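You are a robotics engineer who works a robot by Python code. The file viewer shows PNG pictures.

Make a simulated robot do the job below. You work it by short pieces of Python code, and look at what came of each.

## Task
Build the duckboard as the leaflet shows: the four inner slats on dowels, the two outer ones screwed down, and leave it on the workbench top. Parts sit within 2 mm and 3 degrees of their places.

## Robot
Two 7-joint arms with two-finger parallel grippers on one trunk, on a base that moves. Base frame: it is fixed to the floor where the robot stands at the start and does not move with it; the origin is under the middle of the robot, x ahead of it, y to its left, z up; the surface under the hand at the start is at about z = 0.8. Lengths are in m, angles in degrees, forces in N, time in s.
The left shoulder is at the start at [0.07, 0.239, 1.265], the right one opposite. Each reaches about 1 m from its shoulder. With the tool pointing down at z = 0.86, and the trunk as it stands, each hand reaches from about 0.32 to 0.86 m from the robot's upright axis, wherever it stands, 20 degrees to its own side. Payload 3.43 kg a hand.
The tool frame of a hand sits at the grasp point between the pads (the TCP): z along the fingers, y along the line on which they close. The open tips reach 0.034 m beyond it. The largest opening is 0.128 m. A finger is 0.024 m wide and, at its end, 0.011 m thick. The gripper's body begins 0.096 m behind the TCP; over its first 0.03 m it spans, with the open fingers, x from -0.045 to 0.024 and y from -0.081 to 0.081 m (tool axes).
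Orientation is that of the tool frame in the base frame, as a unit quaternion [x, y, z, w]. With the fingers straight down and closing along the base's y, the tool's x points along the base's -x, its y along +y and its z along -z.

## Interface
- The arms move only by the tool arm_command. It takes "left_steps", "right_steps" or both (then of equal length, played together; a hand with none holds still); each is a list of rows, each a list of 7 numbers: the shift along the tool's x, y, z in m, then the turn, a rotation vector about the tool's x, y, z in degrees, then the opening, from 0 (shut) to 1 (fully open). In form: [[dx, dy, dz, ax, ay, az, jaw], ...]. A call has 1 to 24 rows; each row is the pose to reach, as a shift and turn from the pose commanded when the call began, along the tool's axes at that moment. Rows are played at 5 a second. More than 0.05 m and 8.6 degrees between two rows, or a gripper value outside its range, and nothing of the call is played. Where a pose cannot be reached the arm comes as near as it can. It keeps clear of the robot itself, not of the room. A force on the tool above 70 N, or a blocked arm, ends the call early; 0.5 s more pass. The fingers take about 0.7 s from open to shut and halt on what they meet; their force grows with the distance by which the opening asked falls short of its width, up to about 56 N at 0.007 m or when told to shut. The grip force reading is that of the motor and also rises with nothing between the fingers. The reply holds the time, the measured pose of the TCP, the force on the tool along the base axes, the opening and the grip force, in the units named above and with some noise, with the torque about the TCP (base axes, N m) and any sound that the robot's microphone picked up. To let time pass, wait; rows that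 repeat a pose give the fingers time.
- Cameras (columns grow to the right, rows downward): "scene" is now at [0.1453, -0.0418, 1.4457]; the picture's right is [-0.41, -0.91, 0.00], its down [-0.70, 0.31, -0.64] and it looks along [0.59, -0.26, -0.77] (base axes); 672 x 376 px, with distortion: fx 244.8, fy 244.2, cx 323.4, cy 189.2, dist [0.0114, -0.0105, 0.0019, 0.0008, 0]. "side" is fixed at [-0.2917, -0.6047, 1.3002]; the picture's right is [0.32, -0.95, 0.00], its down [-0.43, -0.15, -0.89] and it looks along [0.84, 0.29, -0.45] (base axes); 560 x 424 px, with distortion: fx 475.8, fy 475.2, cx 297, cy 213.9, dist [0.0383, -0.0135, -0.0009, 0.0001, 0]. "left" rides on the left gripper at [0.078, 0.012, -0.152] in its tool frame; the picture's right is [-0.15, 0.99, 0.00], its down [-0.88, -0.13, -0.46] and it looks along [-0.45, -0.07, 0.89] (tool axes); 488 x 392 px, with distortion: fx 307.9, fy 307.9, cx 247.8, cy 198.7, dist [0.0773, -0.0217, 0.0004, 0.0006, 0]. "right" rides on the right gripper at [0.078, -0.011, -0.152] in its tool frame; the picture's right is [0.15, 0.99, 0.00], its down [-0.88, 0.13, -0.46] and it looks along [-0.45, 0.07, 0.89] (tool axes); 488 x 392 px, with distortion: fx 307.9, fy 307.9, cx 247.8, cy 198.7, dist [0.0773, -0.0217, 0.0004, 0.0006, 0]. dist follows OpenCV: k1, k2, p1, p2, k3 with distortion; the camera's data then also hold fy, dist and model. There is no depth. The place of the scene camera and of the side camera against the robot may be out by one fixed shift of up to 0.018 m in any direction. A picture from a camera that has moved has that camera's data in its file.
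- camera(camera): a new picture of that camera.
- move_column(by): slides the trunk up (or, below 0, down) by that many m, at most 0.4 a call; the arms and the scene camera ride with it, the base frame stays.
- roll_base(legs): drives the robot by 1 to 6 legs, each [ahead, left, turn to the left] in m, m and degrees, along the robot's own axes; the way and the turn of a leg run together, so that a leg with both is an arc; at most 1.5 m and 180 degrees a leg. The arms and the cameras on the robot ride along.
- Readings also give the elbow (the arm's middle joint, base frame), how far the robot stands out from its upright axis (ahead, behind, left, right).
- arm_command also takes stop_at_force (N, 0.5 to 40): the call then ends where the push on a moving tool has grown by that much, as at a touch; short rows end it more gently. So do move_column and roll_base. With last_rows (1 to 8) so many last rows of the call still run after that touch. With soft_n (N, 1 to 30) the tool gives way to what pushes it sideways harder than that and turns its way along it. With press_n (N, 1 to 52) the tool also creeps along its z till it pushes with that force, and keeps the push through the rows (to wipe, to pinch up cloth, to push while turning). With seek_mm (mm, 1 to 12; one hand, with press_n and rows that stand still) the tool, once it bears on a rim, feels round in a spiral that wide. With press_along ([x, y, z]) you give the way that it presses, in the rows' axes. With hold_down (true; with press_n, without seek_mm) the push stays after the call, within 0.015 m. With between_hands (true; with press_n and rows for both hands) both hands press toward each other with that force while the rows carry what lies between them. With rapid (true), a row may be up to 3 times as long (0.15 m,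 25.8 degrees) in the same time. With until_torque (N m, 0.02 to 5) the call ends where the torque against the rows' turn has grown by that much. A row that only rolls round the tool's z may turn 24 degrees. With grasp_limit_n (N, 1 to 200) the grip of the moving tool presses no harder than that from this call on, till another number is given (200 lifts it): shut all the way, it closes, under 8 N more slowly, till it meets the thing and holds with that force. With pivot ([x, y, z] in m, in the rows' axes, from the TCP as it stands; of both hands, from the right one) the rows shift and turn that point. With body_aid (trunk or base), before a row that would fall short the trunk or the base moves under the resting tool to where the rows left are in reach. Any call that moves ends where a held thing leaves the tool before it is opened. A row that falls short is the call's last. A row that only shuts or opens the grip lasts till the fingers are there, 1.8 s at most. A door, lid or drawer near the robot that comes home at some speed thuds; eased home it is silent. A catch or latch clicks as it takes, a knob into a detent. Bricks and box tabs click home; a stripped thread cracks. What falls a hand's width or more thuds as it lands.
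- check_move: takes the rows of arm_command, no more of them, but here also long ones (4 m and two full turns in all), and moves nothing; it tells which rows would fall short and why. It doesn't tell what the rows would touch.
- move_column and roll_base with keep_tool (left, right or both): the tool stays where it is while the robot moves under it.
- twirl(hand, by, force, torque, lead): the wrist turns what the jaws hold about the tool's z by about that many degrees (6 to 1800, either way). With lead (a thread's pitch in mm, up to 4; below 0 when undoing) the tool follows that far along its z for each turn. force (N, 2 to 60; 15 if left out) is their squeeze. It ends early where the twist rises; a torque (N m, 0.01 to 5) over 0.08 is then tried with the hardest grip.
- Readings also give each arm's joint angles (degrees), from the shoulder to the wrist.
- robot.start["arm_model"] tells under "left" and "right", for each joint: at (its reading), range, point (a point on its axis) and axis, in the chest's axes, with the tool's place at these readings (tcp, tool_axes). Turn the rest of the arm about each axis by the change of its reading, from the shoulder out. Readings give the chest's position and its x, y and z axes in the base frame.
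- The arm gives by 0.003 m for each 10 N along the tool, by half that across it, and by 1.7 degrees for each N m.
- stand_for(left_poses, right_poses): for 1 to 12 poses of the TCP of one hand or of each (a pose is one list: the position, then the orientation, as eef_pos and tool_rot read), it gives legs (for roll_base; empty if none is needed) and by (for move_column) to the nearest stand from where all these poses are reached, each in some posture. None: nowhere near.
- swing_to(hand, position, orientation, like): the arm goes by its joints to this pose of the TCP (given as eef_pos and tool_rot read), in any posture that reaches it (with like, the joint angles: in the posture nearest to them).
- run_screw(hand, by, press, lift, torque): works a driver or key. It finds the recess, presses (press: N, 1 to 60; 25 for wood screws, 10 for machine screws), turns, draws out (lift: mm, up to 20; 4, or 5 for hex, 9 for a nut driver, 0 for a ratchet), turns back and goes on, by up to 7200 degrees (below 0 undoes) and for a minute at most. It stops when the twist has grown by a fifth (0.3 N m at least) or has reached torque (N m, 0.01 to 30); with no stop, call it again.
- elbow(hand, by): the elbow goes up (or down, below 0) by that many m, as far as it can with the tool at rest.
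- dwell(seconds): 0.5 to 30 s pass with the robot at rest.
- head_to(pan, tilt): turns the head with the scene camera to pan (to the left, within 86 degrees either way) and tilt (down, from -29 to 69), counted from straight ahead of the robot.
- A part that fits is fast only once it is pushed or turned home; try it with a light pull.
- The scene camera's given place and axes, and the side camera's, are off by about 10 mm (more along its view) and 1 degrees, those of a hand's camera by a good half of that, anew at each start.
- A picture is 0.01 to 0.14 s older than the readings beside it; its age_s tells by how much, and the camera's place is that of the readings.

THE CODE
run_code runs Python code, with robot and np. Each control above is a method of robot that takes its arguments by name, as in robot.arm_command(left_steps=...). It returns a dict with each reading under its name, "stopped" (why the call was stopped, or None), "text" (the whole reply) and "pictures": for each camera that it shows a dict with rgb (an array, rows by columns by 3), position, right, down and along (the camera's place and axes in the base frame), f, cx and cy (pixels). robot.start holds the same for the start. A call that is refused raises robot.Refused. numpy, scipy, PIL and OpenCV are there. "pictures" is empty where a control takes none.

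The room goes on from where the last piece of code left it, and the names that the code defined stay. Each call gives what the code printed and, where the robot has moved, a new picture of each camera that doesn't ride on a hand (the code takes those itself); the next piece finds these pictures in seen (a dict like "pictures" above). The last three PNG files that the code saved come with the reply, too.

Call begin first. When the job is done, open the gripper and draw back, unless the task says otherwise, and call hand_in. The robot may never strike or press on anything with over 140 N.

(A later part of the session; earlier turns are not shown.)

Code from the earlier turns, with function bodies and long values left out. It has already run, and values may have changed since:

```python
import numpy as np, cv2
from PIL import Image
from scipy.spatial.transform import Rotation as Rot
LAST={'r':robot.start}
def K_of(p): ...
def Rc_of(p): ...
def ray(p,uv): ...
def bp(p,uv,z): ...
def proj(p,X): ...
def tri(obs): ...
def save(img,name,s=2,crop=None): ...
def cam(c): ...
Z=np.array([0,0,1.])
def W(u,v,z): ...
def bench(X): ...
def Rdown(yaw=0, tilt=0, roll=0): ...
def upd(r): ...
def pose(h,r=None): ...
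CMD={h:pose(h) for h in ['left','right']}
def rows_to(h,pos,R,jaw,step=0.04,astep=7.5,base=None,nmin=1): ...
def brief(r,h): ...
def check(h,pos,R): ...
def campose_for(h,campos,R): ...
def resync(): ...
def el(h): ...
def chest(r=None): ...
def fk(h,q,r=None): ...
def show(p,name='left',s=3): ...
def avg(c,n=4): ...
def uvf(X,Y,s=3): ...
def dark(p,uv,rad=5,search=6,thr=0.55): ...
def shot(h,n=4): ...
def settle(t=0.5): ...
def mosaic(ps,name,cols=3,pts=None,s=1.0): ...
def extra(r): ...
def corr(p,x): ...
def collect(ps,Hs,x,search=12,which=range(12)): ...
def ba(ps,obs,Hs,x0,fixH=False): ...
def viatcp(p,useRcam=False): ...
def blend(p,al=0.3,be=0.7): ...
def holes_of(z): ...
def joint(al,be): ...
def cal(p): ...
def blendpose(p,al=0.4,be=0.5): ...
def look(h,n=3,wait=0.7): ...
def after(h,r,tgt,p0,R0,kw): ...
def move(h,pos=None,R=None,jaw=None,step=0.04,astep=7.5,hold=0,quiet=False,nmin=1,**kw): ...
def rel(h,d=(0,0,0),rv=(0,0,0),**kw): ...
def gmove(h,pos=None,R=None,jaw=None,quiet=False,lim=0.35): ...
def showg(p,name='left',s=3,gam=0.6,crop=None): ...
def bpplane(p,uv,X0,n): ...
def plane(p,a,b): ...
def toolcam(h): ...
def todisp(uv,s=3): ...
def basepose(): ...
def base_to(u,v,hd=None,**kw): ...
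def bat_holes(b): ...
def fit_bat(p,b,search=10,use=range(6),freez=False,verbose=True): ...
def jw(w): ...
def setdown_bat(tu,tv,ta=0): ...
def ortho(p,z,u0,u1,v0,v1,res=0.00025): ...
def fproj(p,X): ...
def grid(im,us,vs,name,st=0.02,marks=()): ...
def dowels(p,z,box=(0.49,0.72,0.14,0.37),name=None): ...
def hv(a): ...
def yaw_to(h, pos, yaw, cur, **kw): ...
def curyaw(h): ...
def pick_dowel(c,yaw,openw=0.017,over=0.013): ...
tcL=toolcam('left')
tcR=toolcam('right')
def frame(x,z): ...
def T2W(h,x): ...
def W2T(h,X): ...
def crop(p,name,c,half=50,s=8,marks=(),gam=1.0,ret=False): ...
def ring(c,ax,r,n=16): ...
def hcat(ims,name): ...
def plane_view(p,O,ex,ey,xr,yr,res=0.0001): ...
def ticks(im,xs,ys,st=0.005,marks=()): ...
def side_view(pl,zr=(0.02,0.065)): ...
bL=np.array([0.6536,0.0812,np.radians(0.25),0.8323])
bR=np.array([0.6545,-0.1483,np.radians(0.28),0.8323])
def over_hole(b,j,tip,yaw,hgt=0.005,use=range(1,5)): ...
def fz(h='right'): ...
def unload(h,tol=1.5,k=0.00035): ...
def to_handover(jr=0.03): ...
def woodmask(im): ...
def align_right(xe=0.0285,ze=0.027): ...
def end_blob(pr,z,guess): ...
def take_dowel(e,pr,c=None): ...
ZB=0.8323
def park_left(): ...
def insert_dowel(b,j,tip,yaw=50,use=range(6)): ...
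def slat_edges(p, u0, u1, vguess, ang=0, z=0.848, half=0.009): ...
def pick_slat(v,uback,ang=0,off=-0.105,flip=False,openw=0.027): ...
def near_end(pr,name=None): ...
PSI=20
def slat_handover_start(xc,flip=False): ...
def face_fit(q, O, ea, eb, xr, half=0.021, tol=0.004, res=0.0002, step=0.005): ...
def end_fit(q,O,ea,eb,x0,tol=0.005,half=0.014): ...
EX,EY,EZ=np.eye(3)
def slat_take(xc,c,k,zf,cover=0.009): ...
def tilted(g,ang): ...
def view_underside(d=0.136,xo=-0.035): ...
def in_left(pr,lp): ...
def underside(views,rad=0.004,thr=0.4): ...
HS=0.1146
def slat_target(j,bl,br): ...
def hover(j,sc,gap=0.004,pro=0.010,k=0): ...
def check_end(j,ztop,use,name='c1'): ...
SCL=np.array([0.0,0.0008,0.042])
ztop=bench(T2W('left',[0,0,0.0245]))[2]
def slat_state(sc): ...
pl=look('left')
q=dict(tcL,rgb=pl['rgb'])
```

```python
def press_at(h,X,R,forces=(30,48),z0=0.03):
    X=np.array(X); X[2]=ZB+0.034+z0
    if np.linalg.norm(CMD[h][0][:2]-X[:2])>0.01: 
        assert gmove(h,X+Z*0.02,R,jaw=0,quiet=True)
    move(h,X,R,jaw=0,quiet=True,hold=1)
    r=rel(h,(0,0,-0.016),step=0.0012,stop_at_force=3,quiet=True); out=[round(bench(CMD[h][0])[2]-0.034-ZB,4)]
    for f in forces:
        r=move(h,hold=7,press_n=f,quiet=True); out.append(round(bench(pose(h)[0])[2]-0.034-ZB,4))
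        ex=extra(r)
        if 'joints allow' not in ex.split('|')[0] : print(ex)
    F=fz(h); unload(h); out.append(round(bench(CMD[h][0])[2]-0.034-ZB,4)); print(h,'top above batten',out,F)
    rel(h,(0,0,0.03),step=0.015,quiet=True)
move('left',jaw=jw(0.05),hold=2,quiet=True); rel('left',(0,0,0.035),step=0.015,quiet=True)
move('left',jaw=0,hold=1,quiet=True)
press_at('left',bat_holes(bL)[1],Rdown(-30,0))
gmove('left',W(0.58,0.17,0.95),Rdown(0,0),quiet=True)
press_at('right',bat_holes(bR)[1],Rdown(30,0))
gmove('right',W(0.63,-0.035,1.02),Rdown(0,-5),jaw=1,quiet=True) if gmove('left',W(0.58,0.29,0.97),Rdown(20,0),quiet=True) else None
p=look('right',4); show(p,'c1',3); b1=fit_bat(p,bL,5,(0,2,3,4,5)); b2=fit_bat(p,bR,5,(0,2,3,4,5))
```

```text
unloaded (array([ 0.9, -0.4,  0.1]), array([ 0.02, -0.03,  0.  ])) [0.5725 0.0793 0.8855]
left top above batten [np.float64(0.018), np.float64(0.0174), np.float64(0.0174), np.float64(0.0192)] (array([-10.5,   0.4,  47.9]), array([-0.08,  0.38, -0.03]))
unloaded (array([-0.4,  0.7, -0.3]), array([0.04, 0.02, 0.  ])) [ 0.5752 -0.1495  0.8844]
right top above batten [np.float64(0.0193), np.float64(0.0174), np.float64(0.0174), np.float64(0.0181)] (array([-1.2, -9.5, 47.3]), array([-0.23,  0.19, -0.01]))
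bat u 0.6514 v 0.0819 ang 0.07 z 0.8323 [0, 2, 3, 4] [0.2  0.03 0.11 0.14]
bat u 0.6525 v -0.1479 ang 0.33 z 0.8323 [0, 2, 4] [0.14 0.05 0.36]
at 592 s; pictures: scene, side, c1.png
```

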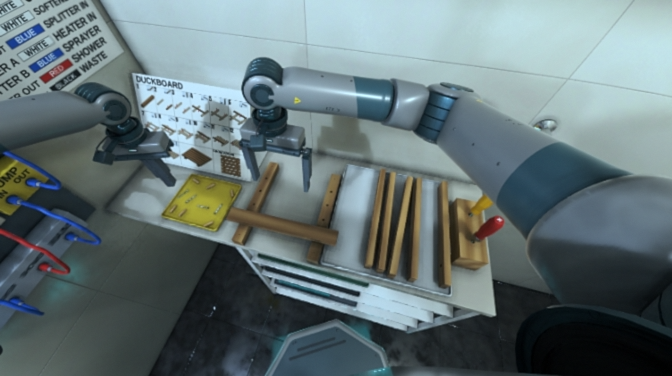

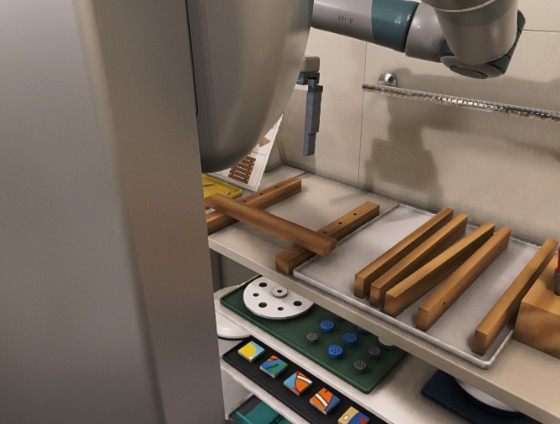

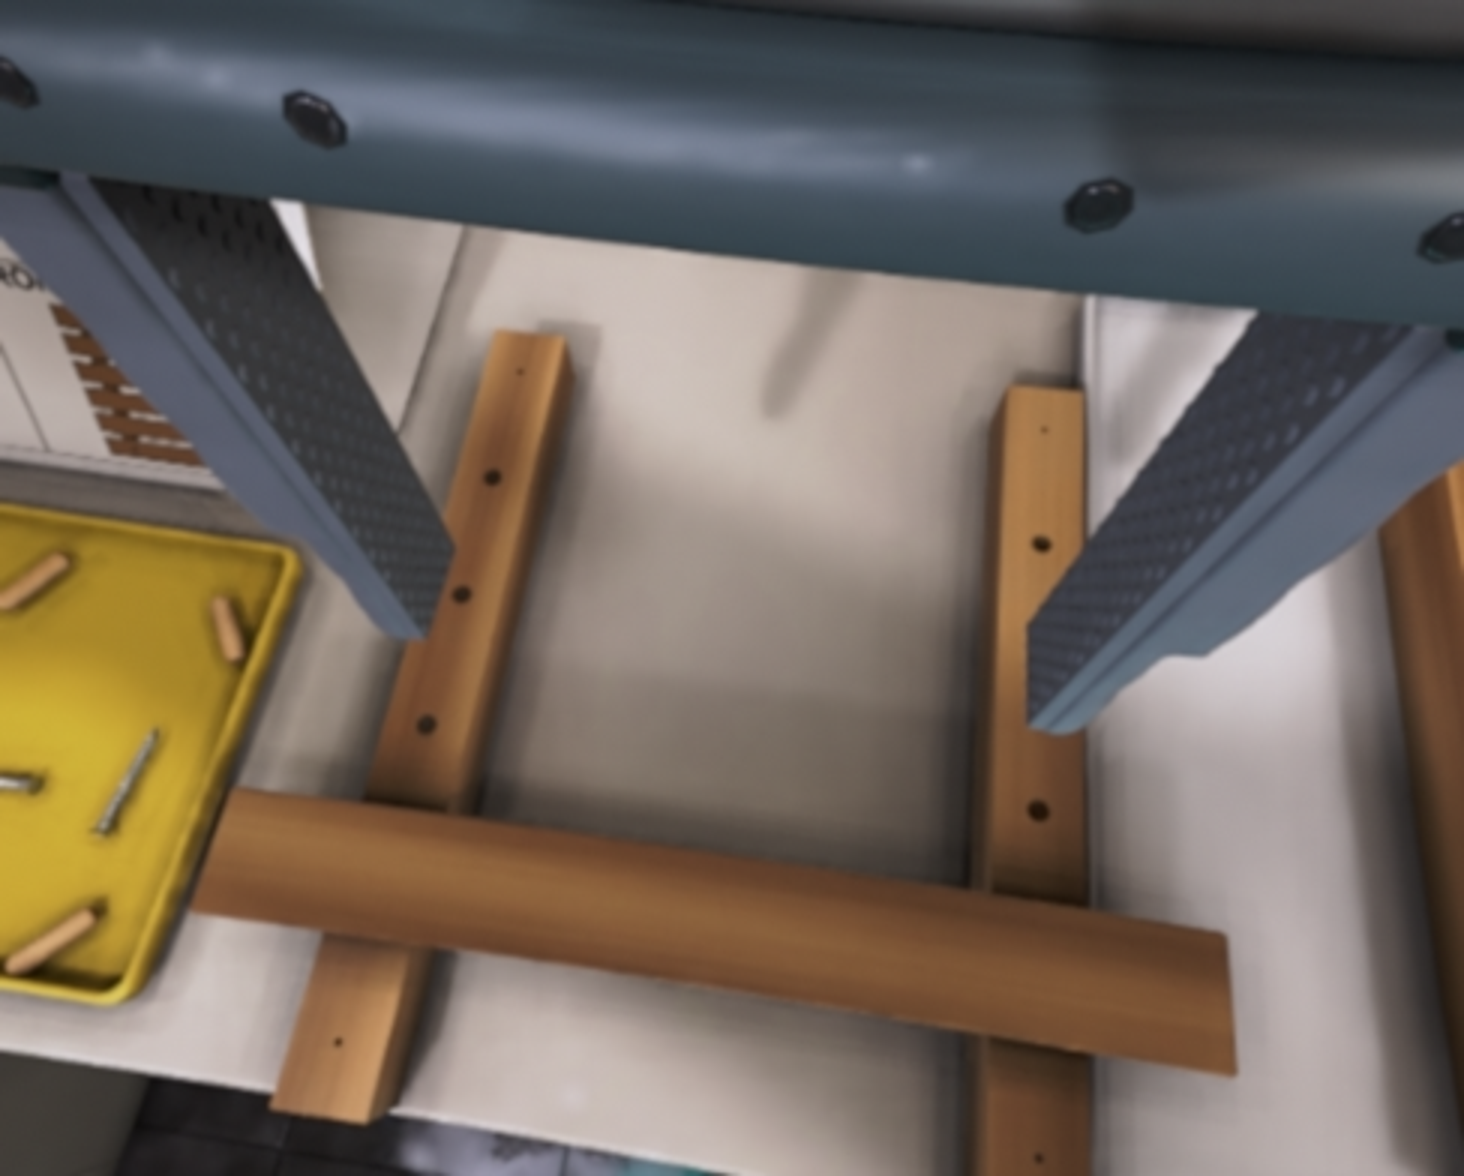

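```python
bL=np.array([0.6525,0.0810,np.radians(0.12),ZB]); bR=np.array([0.6535,-0.1478,np.radians(0.2),ZB])
def pick_dowel(c,yaw,openw=0.017,over=0.013,side=0.0,dyaw=0):
    c=W(c[0],c[1],0); cy=curyaw('left'); t=bench(CMD['left'][0])
    if abs(yaw-cy)>30: yaw_to('left',W(0.61,0.25,0.95),yaw,cy,jaw=jw(0.04))
    assert gmove('left',c+hv(yaw)*0.014+Z*0.885,Rdown(yaw,0),jaw=jw(0.045),quiet=True)
    p=look('left'); cb=bench(c); D=dowels(p,0.809,(cb[0]-0.035,cb[0]+0.035,cb[1]-0.035,cb[1]+0.035))
    d=D[np.argmin(np.hypot(D[:,0]-cb[0],D[:,1]-cb[1]))]; print(d); assert np.hypot(d[0]-cb[0],d[1]-cb[1])<0.006 and abs(d[3]-0.0295)<0.003
    yaw=d[2]+180*np.round((yaw-d[2])/180); g=W(d[0],d[1],0)+hv(yaw)*(0.015-over+0.012)+hv(yaw+90)*(side-0.0006); yaw+=dyaw
    im,us,vs=ortho(p,0.811,cb[0]-0.045,cb[0]+0.045,cb[1]-0.045,cb[1]+0.045,0.0002)
    grid(im,us,vs,'c3',0.01,[bench(g+hv(yaw)*a+hv(yaw+90)*b_) for a in (-.012,.012) for b_ in (-openw/2-.011,-openw/2,openw/2,openw/2+.011)])
    move('left',g+Z*0.853,Rdown(yaw,0),jaw=jw(openw),hold=1,quiet=True,step=0.015)
    r=move('left',g+Z*0.835,step=0.0015,stop_at_force=2.5,quiet=True); z=bench(CMD['left'][0])[2]; print('touch at',round(z,4))
    if z>0.8425: print('stopped high'); return False
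    rel('left',(0,0,0.0003),quiet=True)
    r=move('left',jaw=0,hold=3,grasp_limit_n=30,quiet=True)
    r=rel('left',(0,0,0.05),step=0.015); return 0.005<r['left_width']<0.0075
def fetch_dowel(c,yaw,over=0.013,**kw):
    gmove('right',W(0.64,-0.22,1.03),Rdown(30,0),quiet=True)
    assert pick_dowel(c,yaw,over=over,**kw)
    return pass_dowel(over)
def pass_dowel(over=0.013):
    to_handover()
    e,im,xs,ys,pl,pr=align_right(xe=0.0285+0.013-over,ze=0.0275)
    c2=take_dowel(e,pr)
    move('right',T2W('right',[0,0,-0.03]),quiet=True)
    return np.array([c2[0]+0.0004,0,0.0525])
tip=fetch_dowel((0.6664,0.2674),147.7); print(tip)
park_left()
```

```text
t=601.9 left uvz=[0.6106 0.2498 0.9509] F=[ 0.6 -0.7 -0.5] T=[ 0.01 -0.04 -0.01] w=0.0402 g=0.1 stop=None
  elbow [0.2976 0.3158 1.3162] [84.8, 34.6, -108.0, 82.1, 88.3, -68.4, 166.2]
[  0.6657   0.2677 -33.1282   0.0288   0.0092]
touch at 0.84
t=612.7 left uvz=[0.655  0.2762 0.8902] F=[ 0.5  0.2 -0.1] T=[ 0.04 -0.02  0.  ] w=0.0060 g=33.8 stop=None
t=618.1 left uvz=[0.6006 0.1481 0.9603] F=[-0.1  0.2  0.5] T=[ 0.05 -0.03  0.01] w=0.0060 g=34.4 stop=None
  elbow [0.3247 0.3026 1.3171] [84.9, 31.2, -107.8, 94.6, 83.5, -69.7, 150.2]
t=622.4 left uvz=[ 0.6074 -0.0508  0.969 ] F=[0.1 0.4 0.3] T=[ 0.02 -0.01  0.  ] w=0.0060 g=34.2 stop=None
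  elbow [0.2594 0.3018 1.2004] [64.3, 36.0, -92.1, 104.2, 97.2, -35.7, 136.9]
predicted end [ 0.001  -0.0009  0.0372]
end [ 0.0009 -0.0013  0.0372]
end in the jaws [ 0.0002 -0.0003  0.0225]
t=628.9 right uvz=[ 0.6299 -0.1012  0.9919] F=[-0.2 -0.8  0.1] T=[ 0.    0.02 -0.02] w=0.0062 g=43.5 stop=None
left cam in right tool [ 0.0163  0.2009 -0.0223]
[0.0006 0.     0.0525]
t=640.4 left uvz=[0.5797 0.2994 0.9811] F=[ 0.3 -1.1 -0.2] T=[-0.02  0.    0.  ] w=0.0402 g=0.0 stop=None
  elbow [0.2576 0.3384 1.3321] [85.4, 40.9, -105.6, 83.2, 88.4, -70.6, 72.9]
at 640 s; pictures: scene, side, c3.png, c1.png
```

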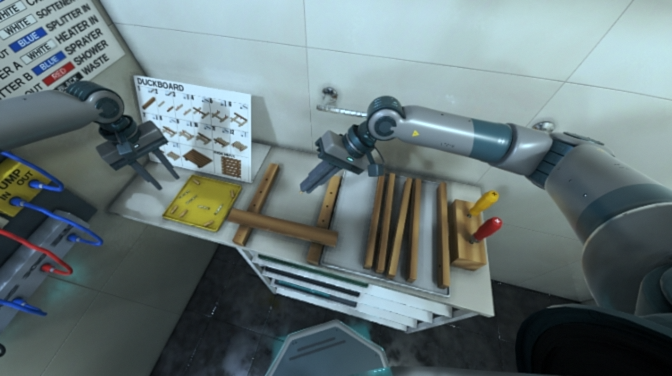

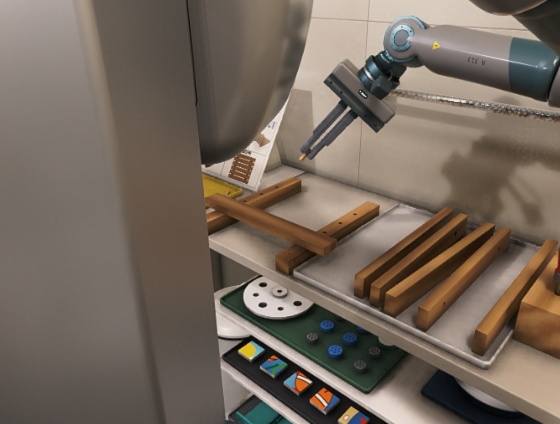

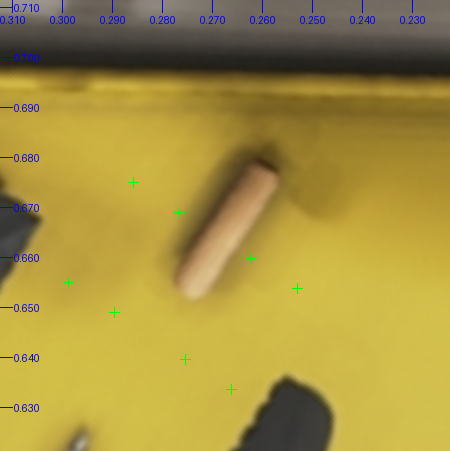

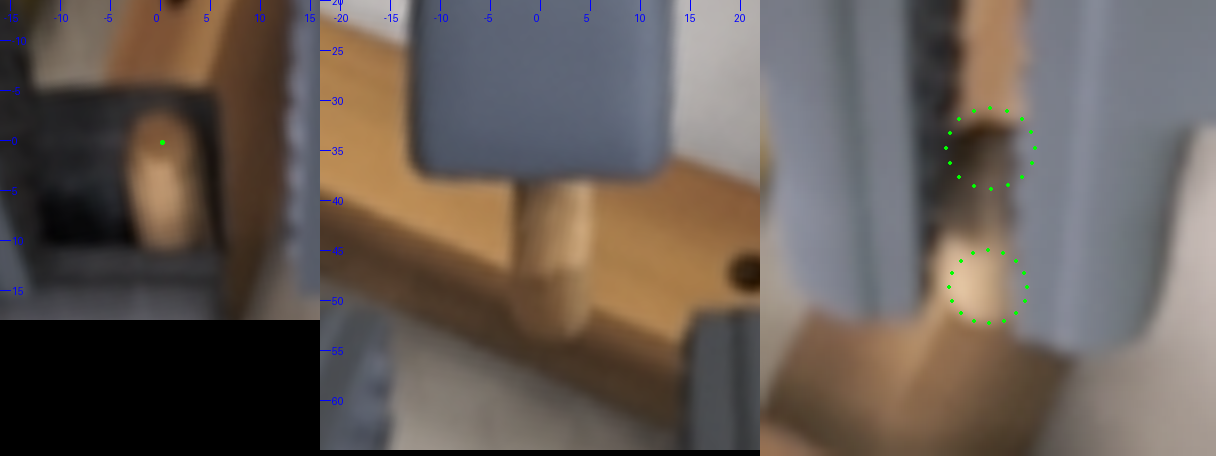

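```python
ok,b=insert_dowel(bR,4,np.array([0.0004,0,0.0533]),yaw=38,use=(2,3,4,5)); print(ok); el('right')
assert ok
tip=fetch_dowel((0.5479,0.304),-15.7,openw=0.015); print(tip)
park_left()
```

```text
bat u 0.6537 v -0.1482 ang 0.13 z 0.8323 [2, 3, 4, 5] [0.28 0.02 0.29 0.15]
bat u 0.6542 v -0.1473 ang 0.09 z 0.8323 [2, 3, 5] [0.12 0.1  0.34]
tip depth at 4 N 0.0051
depth at 24 N 0.0143 (array([-0.7, -3.4, 19.8]), array([-0.14,  0.1 ,  0.01]))
unloaded (array([-0.1,  0.6, -0.5]), array([ 0.05, -0.01, -0.03])) [ 0.733  -0.1464  0.8712]
bat u 0.6536 v -0.1474 ang 0.27 z 0.8323 [2, 3] [0.01 0.01]
dowel top 0.0186
44 top 0.0102 (array([-3.9, -9.8, 42.4]), array([-0.29,  0.14, -0.04])) None
50 top 0.0098 (array([ -7.2, -10.9,  50.8]), array([-0.39,  0.19,  0.02])) None
unloaded (array([-0.5, -0.1,  0.9]), array([ 0.01,  0.01, -0.03])) [ 0.7328 -0.1487  0.8765]
True
  elbow [ 0.723  -0.4871  1.1993] [62.9, 33.8, -82.0, 98.9, -113.4, 86.4, -123.6]
t=673.7 left uvz=[0.6107 0.2499 0.9501] F=[0.7 0.1 1. ] T=[0.02 0.   0.  ] w=0.0402 g=0.1 stop=None
  elbow [0.3002 0.3161 1.3128] [83.4, 34.6, -106.6, 81.6, 87.3, -68.8, 2.7]
[  0.5491   0.304  -15.5607   0.0295   0.0074]
touch at 0.8403
t=683.5 left uvz=[0.563  0.2993 0.8908] F=[ 0.3  0.3 -0.2] T=[ 0.    0.02 -0.02] w=0.0062 g=47.5 stop=None
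t=696.7 left uvz=[0.5996 0.1504 0.9599] F=[ 0.1  0.2 -0.2] T=[0.03 0.02 0.  ] w=0.0062 g=47.3 stop=None
  elbow [0.3113 0.3044 1.2896] [79.3, 32.2, -100.0, 94.3, 79.2, -75.1, 149.6]
t=700.7 left uvz=[ 0.6074 -0.0514  0.9722] F=[ 0.6 -0.1 -0.3] T=[-0.03  0.    0.  ] w=0.0062 g=47.2 stop=None
  elbow [0.2517 0.2933 1.1796] [58.9, 35.7, -84.7, 103.9, 93.4, -41.0, 137.9]
predicted end [ 0.001  -0.0013  0.0366]
end [ 0.0006 -0.0015  0.0366]
end in the jaws [-0.0006 -0.0001  0.0225]
t=707.3 right uvz=[ 0.6293 -0.1014  0.9918] F=[ 0.2 -0.9  0.2] T=[-0.01 -0.06 -0.03] w=0.0062 g=44.7 stop=None
left cam in right tool [ 0.0142  0.1993 -0.0233]
[-0.0002  0.      0.0525]
t=718.3 left uvz=[0.5806 0.2994 0.9798] F=[-0.5  1.1  0.7] T=[-0.05  0.   -0.03] w=0.0402 g=0.0 stop=None
  elbow [0.2525 0.3384 1.3093] [81.9, 41.4, -99.4, 83.0, 85.6, -74.4, 73.1]
at 718 s; pictures: scene, side, c3.png, c1.png
```

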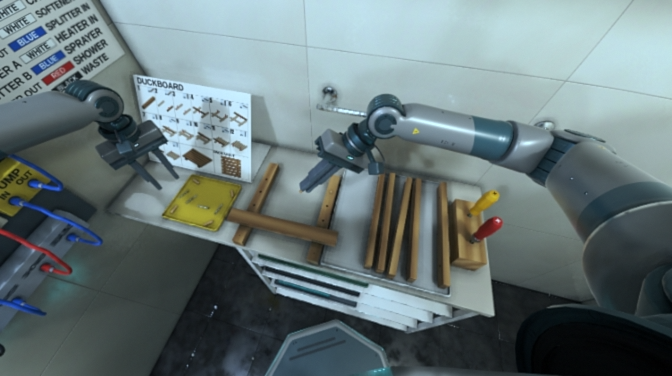

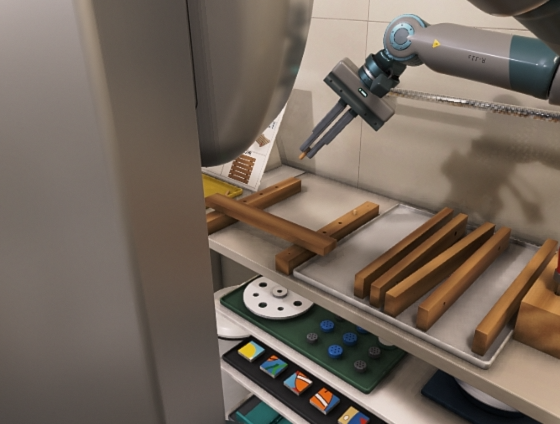

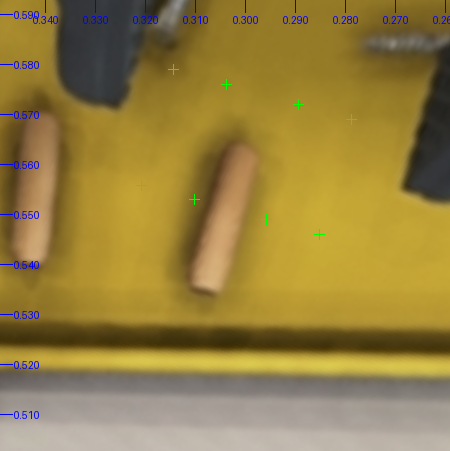

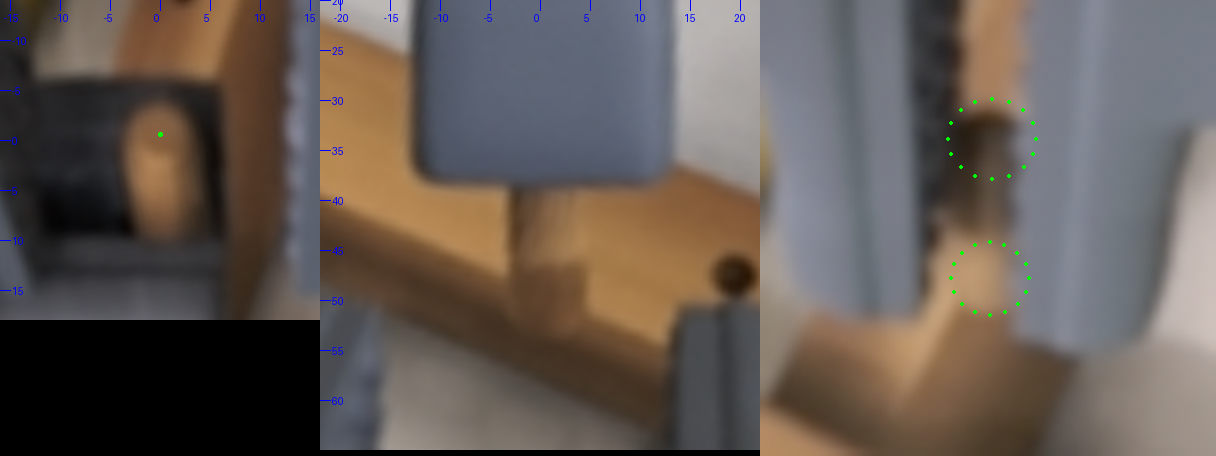

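```python
ok,b=insert_dowel(bL,4,np.array([-0.0004,0,0.053]),yaw=38,use=(2,3,4,5)); print(ok); el('right')
assert ok
def both(uses=(0,2,3,5),poses=((0.63,-0.035,1.02),(0.67,-0.03,1.02),(0.66,-0.045,1.05))):
    Ls=[];Rs=[]
    for ps in poses:
        gmove('right',W(*ps),Rdown(0,-5),jaw=0,quiet=True)
        p=look('right',4); a=fit_bat(p,bL,4,uses); b_=fit_bat(p,bR,4,uses)
        if a is not None and b_ is not None: Ls.append(a);Rs.append(b_)
    a,b_=np.mean(Ls,0),np.mean(Rs,0)
    print('spacing',[round(np.linalg.norm(bat_holes(a)[j]-bat_holes(b_)[j]),4) for j in range(6)])
    return a,b_,p
a,b_,p=both(); show(p,'c1',2)
```

```text
bat u 0.6512 v 0.0816 ang 0.03 z 0.8323 [2, 3, 4, 5] [0.16 0.16 0.33 0.13]
bat u 0.6517 v 0.0831 ang -0.02 z 0.8323 [2, 3, 5] [0.01 0.14 0.22]
tip depth at 4 N 0.0062
depth at 24 N 0.0126 (array([-0.3, -2.9, 19.8]), array([-0.08,  0.01, -0.01]))
unloaded (array([ 0.3, -0.2,  0.1]), array([-0.01, -0.  ,  0.  ])) [0.7315 0.0816 0.8719]
bat u 0.6514 v 0.0819 ang -0.25 z 0.8323 [2, 3] [0.07 0.08]
dowel top 0.0199
44 top 0.0096 (array([-4. , -8.7, 43.4]), array([-0.35,  0.14, -0.02])) None
50 top 0.0092 (array([ -6. , -10.8,  48.9]), array([-0.36,  0.17, -0.05])) None
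unloaded (array([-0.2,  0.3,  0.9]), array([0.01, 0.05, 0.02])) [0.7301 0.08   0.8768]
True
  elbow [ 0.6692 -0.2522  1.226 ] [70.5, 1.7, -86.4, 56.3, -108.1, 81.5, -132.7]
bat u 0.6511 v 0.0808 ang -0.23 z 0.8323 [0, 2, 3] [0.02 0.05 0.04]
bat u 0.6520 v -0.1483 ang 0.50 z 0.8323 [0, 2, 3] [0.11 0.02 0.22]
bat u 0.6508 v 0.0810 ang -0.20 z 0.8323 [2, 3] [0.01 0.01]
bat u 0.6518 v -0.1475 ang 0.32 z 0.8323 [2, 3] [0.15 0.18]
bat u 0.6513 v 0.0816 ang -0.29 z 0.8323 [0, 2, 3] [0.04 0.05 0.05]
bat u 0.6524 v -0.1473 ang 0.42 z 0.8323 [2, 3] [0.13 0.15]
spacing [np.float64(0.2303), np.float64(0.2297), np.float64(0.2291), np.float64(0.2285), np.float64(0.2279), np.float64(0.2273)]
at 756 s; pictures: scene, side, c1.png
```

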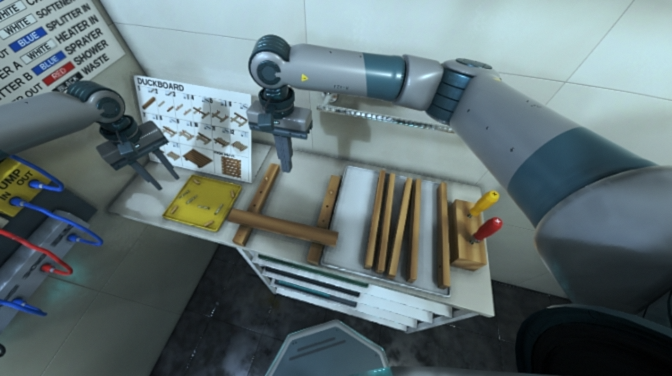

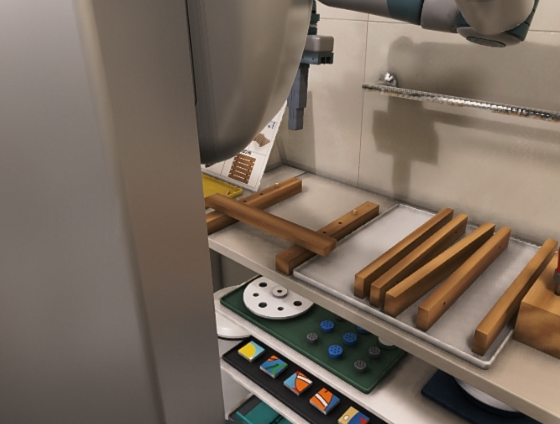

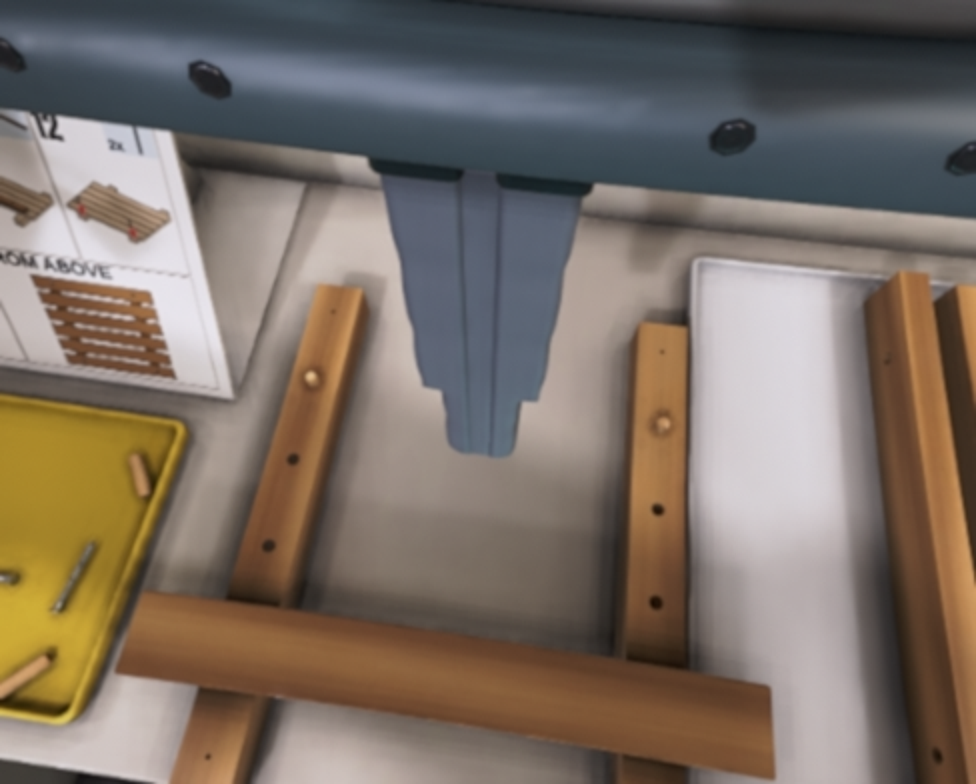

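```python
bL=np.array([0.6511,0.0812,np.radians(-0.15),ZB]); bR=np.array([0.6522,-0.1477,np.radians(0.3),ZB])
print(LAST['r']['chest position'])
def handover_slat(flip=False):
    p=look('right'); q=dict(tcR,rgb=p['rgb'])
    xe=end_fit(q,EZ*0.014,EX,EY,0.064,tol=0.004,half=0.005); I0=near_end(p); print('near end',xe)
    slat_handover_start(xe-0.169)
    pl=look('left'); pr=look('right',wait=0,n=1)
    cen=W2T('left',T2W('right',[xe-0.169,0,0.035])); print('predicted centre',cen)
    q=dict(tcL,rgb=pl['rgb']); zf=cen[2]-0.009
    c,k,w,I=face_fit(q,EZ*zf,EX,EY,(-0.18,0.08)); xf=end_fit(q,EZ*zf,EX,EY,cen[0]-0.169); print('far end',xf)
    hcat([I0,I.rotate(90,expand=True)],'c1')
    return xf+0.1687,c,k,zf
ok=pick_slat(-0.4235,0.8515); assert ok
o=handover_slat()
```

```text
[0.0298, -0.3296, 1.3654]
t=759.0 right uvz=[ 0.5951 -0.3001  0.9494] F=[-0.6 -0.1 -0.5] T=[0.   0.   0.03] w=0.0605 g=0.0 stop=None
  elbow [ 0.695  -0.6258  1.2076] [56.0, 52.0, -84.7, 135.6, -120.3, 89.2, -67.3]
edges 25 0.0175 0.0001
grip [ 0.5775 -0.4231  0.848 ] -0.374900910862794
t=764.4 right uvz=[ 0.5776 -0.4214  0.861 ] F=[-0.3 -0.6 -0.2] T=[-0.01 -0.01  0.  ] w=0.0277 g=0.1 stop=None
t=765.5 right uvz=[ 0.5775 -0.4214  0.8609] F=[-0.8  0.4 -0.3] T=[-0.03 -0.05 -0.01] w=0.0173 g=56.0 stop=None
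t=767.1 right uvz=[ 0.5778 -0.4229  0.9216] F=[-0.5 -0.7 -2.2] T=[0.08 0.17 0.  ] w=0.0173 g=56.4 stop=None
near end 0.06660000000000024
t=771.3 right uvz=[ 0.5644 -0.1469  0.9943] F=[-0.2 -0.3 -2. ] T=[-0.01  0.17  0.01] w=0.0173 g=55.9 stop=None
  elbow [ 0.6743 -0.6398  1.1812] [48.1, 52.3, -76.7, 130.4, -117.7, 45.6, -97.0]
t=774.5 left uvz=[0.6011 0.1992 0.9998] F=[ 0.2 -0.1  0.5] T=[ 0.01 -0.02 -0.04] w=0.0620 g=0.1 stop=None
  elbow [0.2928 0.3171 1.3187] [84.3, 35.6, -100.4, 91.9, 84.7, -76.3, 47.2]
t=779.1 left uvz=[ 0.6335 -0.0401  1.0226] F=[-0.7 -0.6  1.1] T=[ 0.02 -0.03 -0.02] w=0.0620 g=0.1 stop=None
  elbow [0.2883 0.2973 1.2258] [67.6, 33.0, -85.5, 101.1, 99.2, -49.3, 46.2]
predicted centre [-0.0007 -0.001   0.0745]
edges: n 47 35 offset -0.0013 ang 0.37/0.20 width 0.0405
far end -0.17195239850846436
at 780 s; pictures: scene, side, c1.png
```

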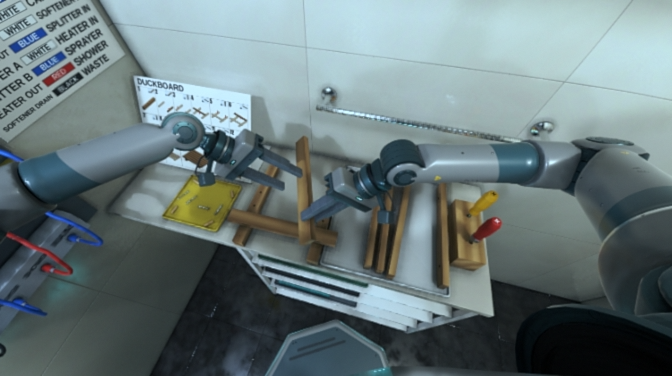

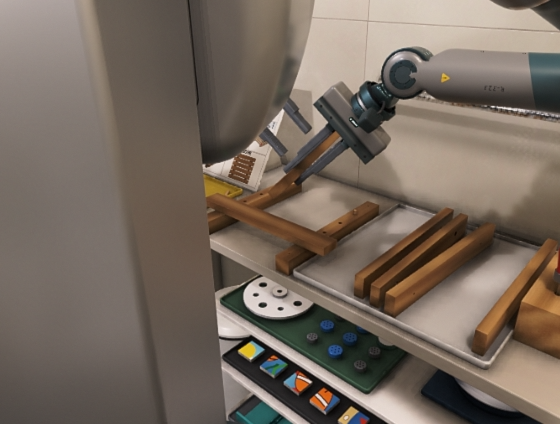

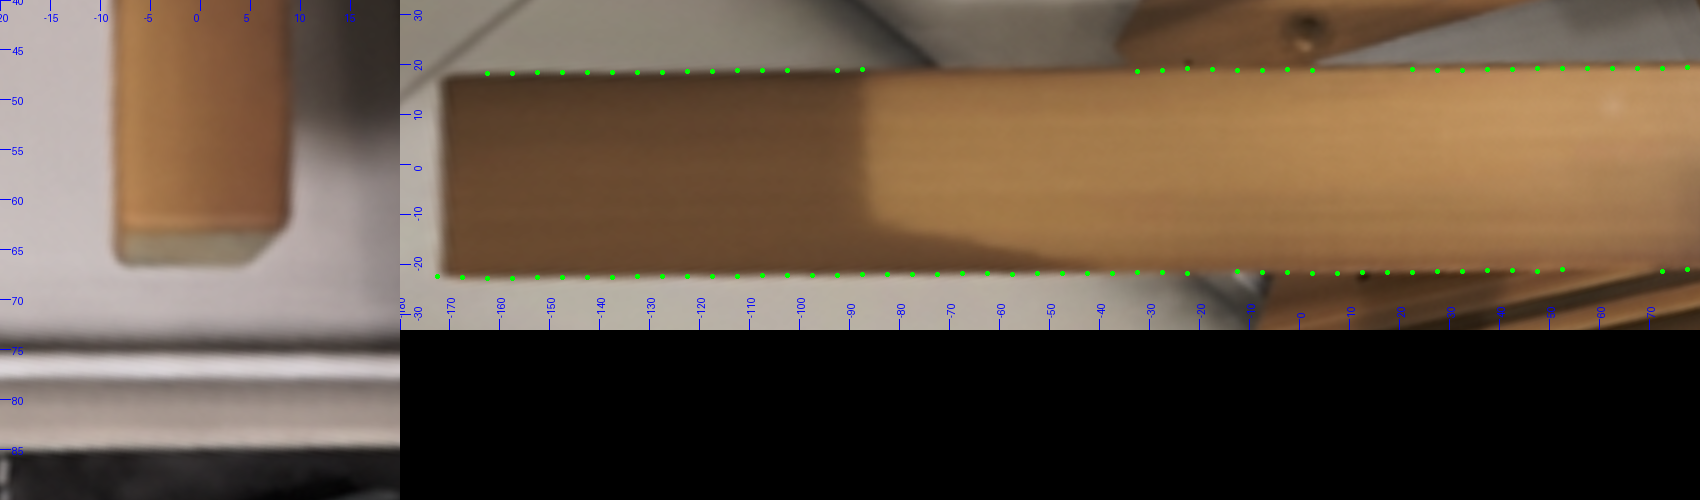

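```python
slat_take(-0.0036,*o[1:])
def carry(j,sc=SCL,gap=0.004,pro=0.010):
    gmove('right',W(0.62,-0.33,1.0),Rdown(30,0,0),quiet=True,jaw=0)
    gmove('left',W(0.63,-0.03,1.0),Rdown(PSI,0),quiet=True)
    yaw_to('left',W(0.62,-0.034,0.98),-90,curyaw('left'))
    pl=look('left',4); q=dict(tcL,rgb=pl['rgb']); c,k,w,I=face_fit(q,EZ*0.025,EX,EY,(-0.10,0.09))
    sc=np.array([sc[0],c,sc[2]]); hover(j,sc,gap,pro,k); return sc
sc=carry(4)
yaw_to('right',W(0.66,-0.30,0.97),-180,curyaw('right'))
gmove('right',W(0.665,-0.222,0.95),Rdown(-180,-8),jaw=0)
pl=look('left'); ztop=bench(T2W('left',[0,0,0.0245]))[2]; print(ztop,bench(T2W('left',sc+[-HS,0,0])),bench(T2W('left',sc+[HS,0,0])))
o=check_end(4,ztop,(0,2,3,5))
```

```text
t=781.5 left uvz=[ 0.6476 -0.0661  0.9949] F=[-0.8  0.   0. ] T=[ 0.   -0.03  0.01] w=0.0561 g=0.1 stop=None
t=782.7 left uvz=[ 0.6479 -0.066   0.9945] F=[0.2 1.3 0.2] T=[-0.28 -0.09 -0.23] w=0.0412 g=55.9 stop=None
t=782.7 right uvz=[ 0.5644 -0.1486  0.9951] F=[ 0.3 -0.7 -1.1] T=[0.25 0.19 0.17] w=0.0173 g=56.5 stop=None
t=785.7 left uvz=[ 0.647  -0.0669  0.9945] F=[ 0.8  0.3 -0.2] T=[0.02 0.04 0.  ] w=0.0412 g=56.2 stop=None
t=795.8 left uvz=[ 0.6194 -0.0339  0.98  ] F=[-0.6 -0.1 -1.5] T=[0.04 0.   0.01] w=0.0412 g=55.9 stop=None
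  elbow [0.4214 0.2161 1.3323] [86.9, 13.5, -108.8, 99.8, 83.0, -71.3, -32.1]
edges: n 24 21 offset 0.0009 ang 0.46/0.31 width 0.0413
target [ 0.732  -0.0331  0.8323] -89.72410831088301 0.22827177436835325
t=809.9 right uvz=[ 0.661  -0.3002  0.9682] F=[ 0.1 -0.3  0.3] T=[ 0.   -0.02  0.  ] w=0.0000 g=40.1 stop=None
  elbow [ 0.673  -0.6355  1.17  ] [45.0, 51.1, -61.8, 127.9, -116.7, 98.8, 97.4]
t=811.1 right uvz=[ 0.6649 -0.2223  0.9491] F=[ 0.  -0.5  0.3] T=[0.01 0.02 0.  ] w=0.0000 g=39.6 stop=None
  elbow [ 0.6788 -0.5558  1.1378] [47.0, 39.2, -66.9, 123.1, -129.0, 103.3, 102.0]
0.8646743992535499 [ 0.7319 -0.1467  0.8466] [0.7304 0.0825 0.8477]
bat u 0.6536 v -0.1481 ang 0.60 z 0.8323 [0, 2, 3] [0.62 0.04 0.28]
edges: n 25 23 offset -0.0030 ang -0.84/0.06 width 0.0416
slat against the hole: du -0.0030, outward 0.0017, ang -0.39
at 813 s; pictures: scene, side, c1.png
```

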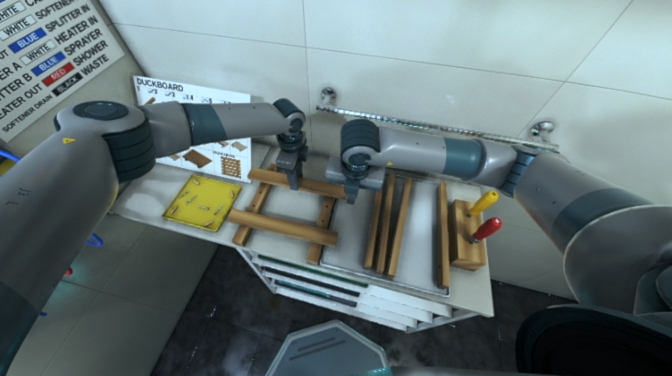

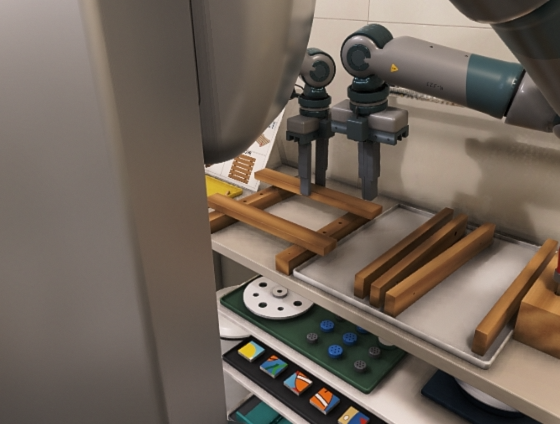

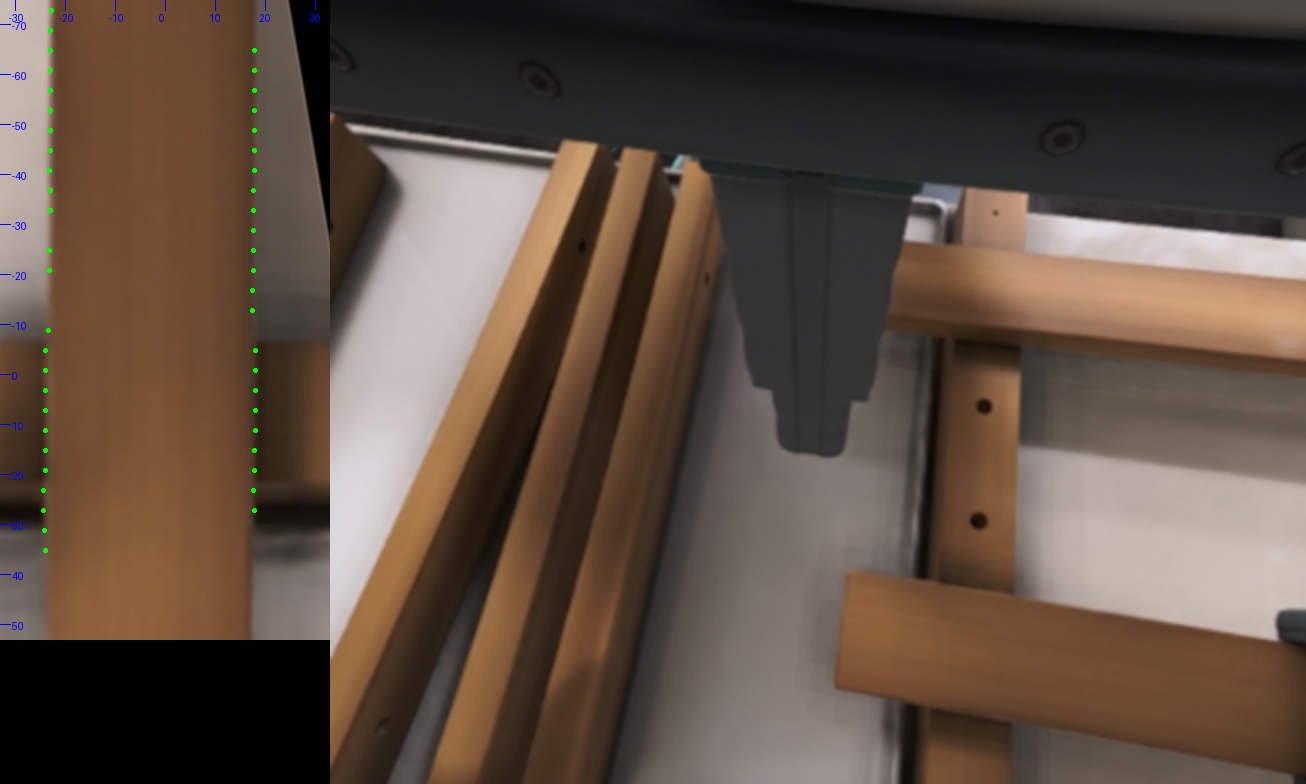

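```python
def check_end(j,ztop,use,name='c1',side='R'):
    pr=look('right',4); b=fit_bat(pr,bR,5,use,freez=len(use)>2); h=bat_holes(b)[j]; ea=hv(np.degrees(b[2])-90); eb=hv(np.degrees(b[2]))
    O=h.copy(); O[2]=ztop+(b[3]-ZB)
    c,k,w,I=face_fit(pr,O,ea,eb,(-0.075,0.053),step=0.004,tol=0.0055); xe=end_fit(pr,O,ea,eb,0.0545)
    print('slat against the hole: du %.4f, outward %.4f, ang %.2f (abs %.2f)'%(c,xe-0.0545,np.degrees(k),np.degrees(k+b[2])))
    hcat([I,Image.fromarray(pr['rgb'][::-1,::-1]).resize((976,784),Image.BICUBIC)],name)
    return c,xe-0.0545,k,w
gmove('right',W(0.68,-0.222,0.97),Rdown(-180,-14),quiet=True)
o=check_end(4,ztop,(2,3,5))
gmove('right',W(0.69,-0.215,0.93),Rdown(-180,-12),quiet=True)
o=check_end(4,ztop,(2,3,5),'c2')
```

```text
bat u 0.6538 v -0.1486 ang 0.50 z 0.8318 [2, 3, 5] [0.06 0.09 0.02]
edges: n 28 26 offset -0.0027 ang -0.93/-0.30 width 0.0416
slat against the hole: du -0.0027, outward 0.0019, ang -0.61 (abs -0.11)
bat u 0.6545 v -0.1476 ang 0.66 z 0.8316 [2, 3, 5] [0.03 0.04 0.01]
edges: n 24 24 offset -0.0026 ang -0.92/-0.28 width 0.0415
slat against the hole: du -0.0026, outward 0.0016, ang -0.60 (abs 0.06)
at 816 s; pictures: scene, side, c1.png, c2.png
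```

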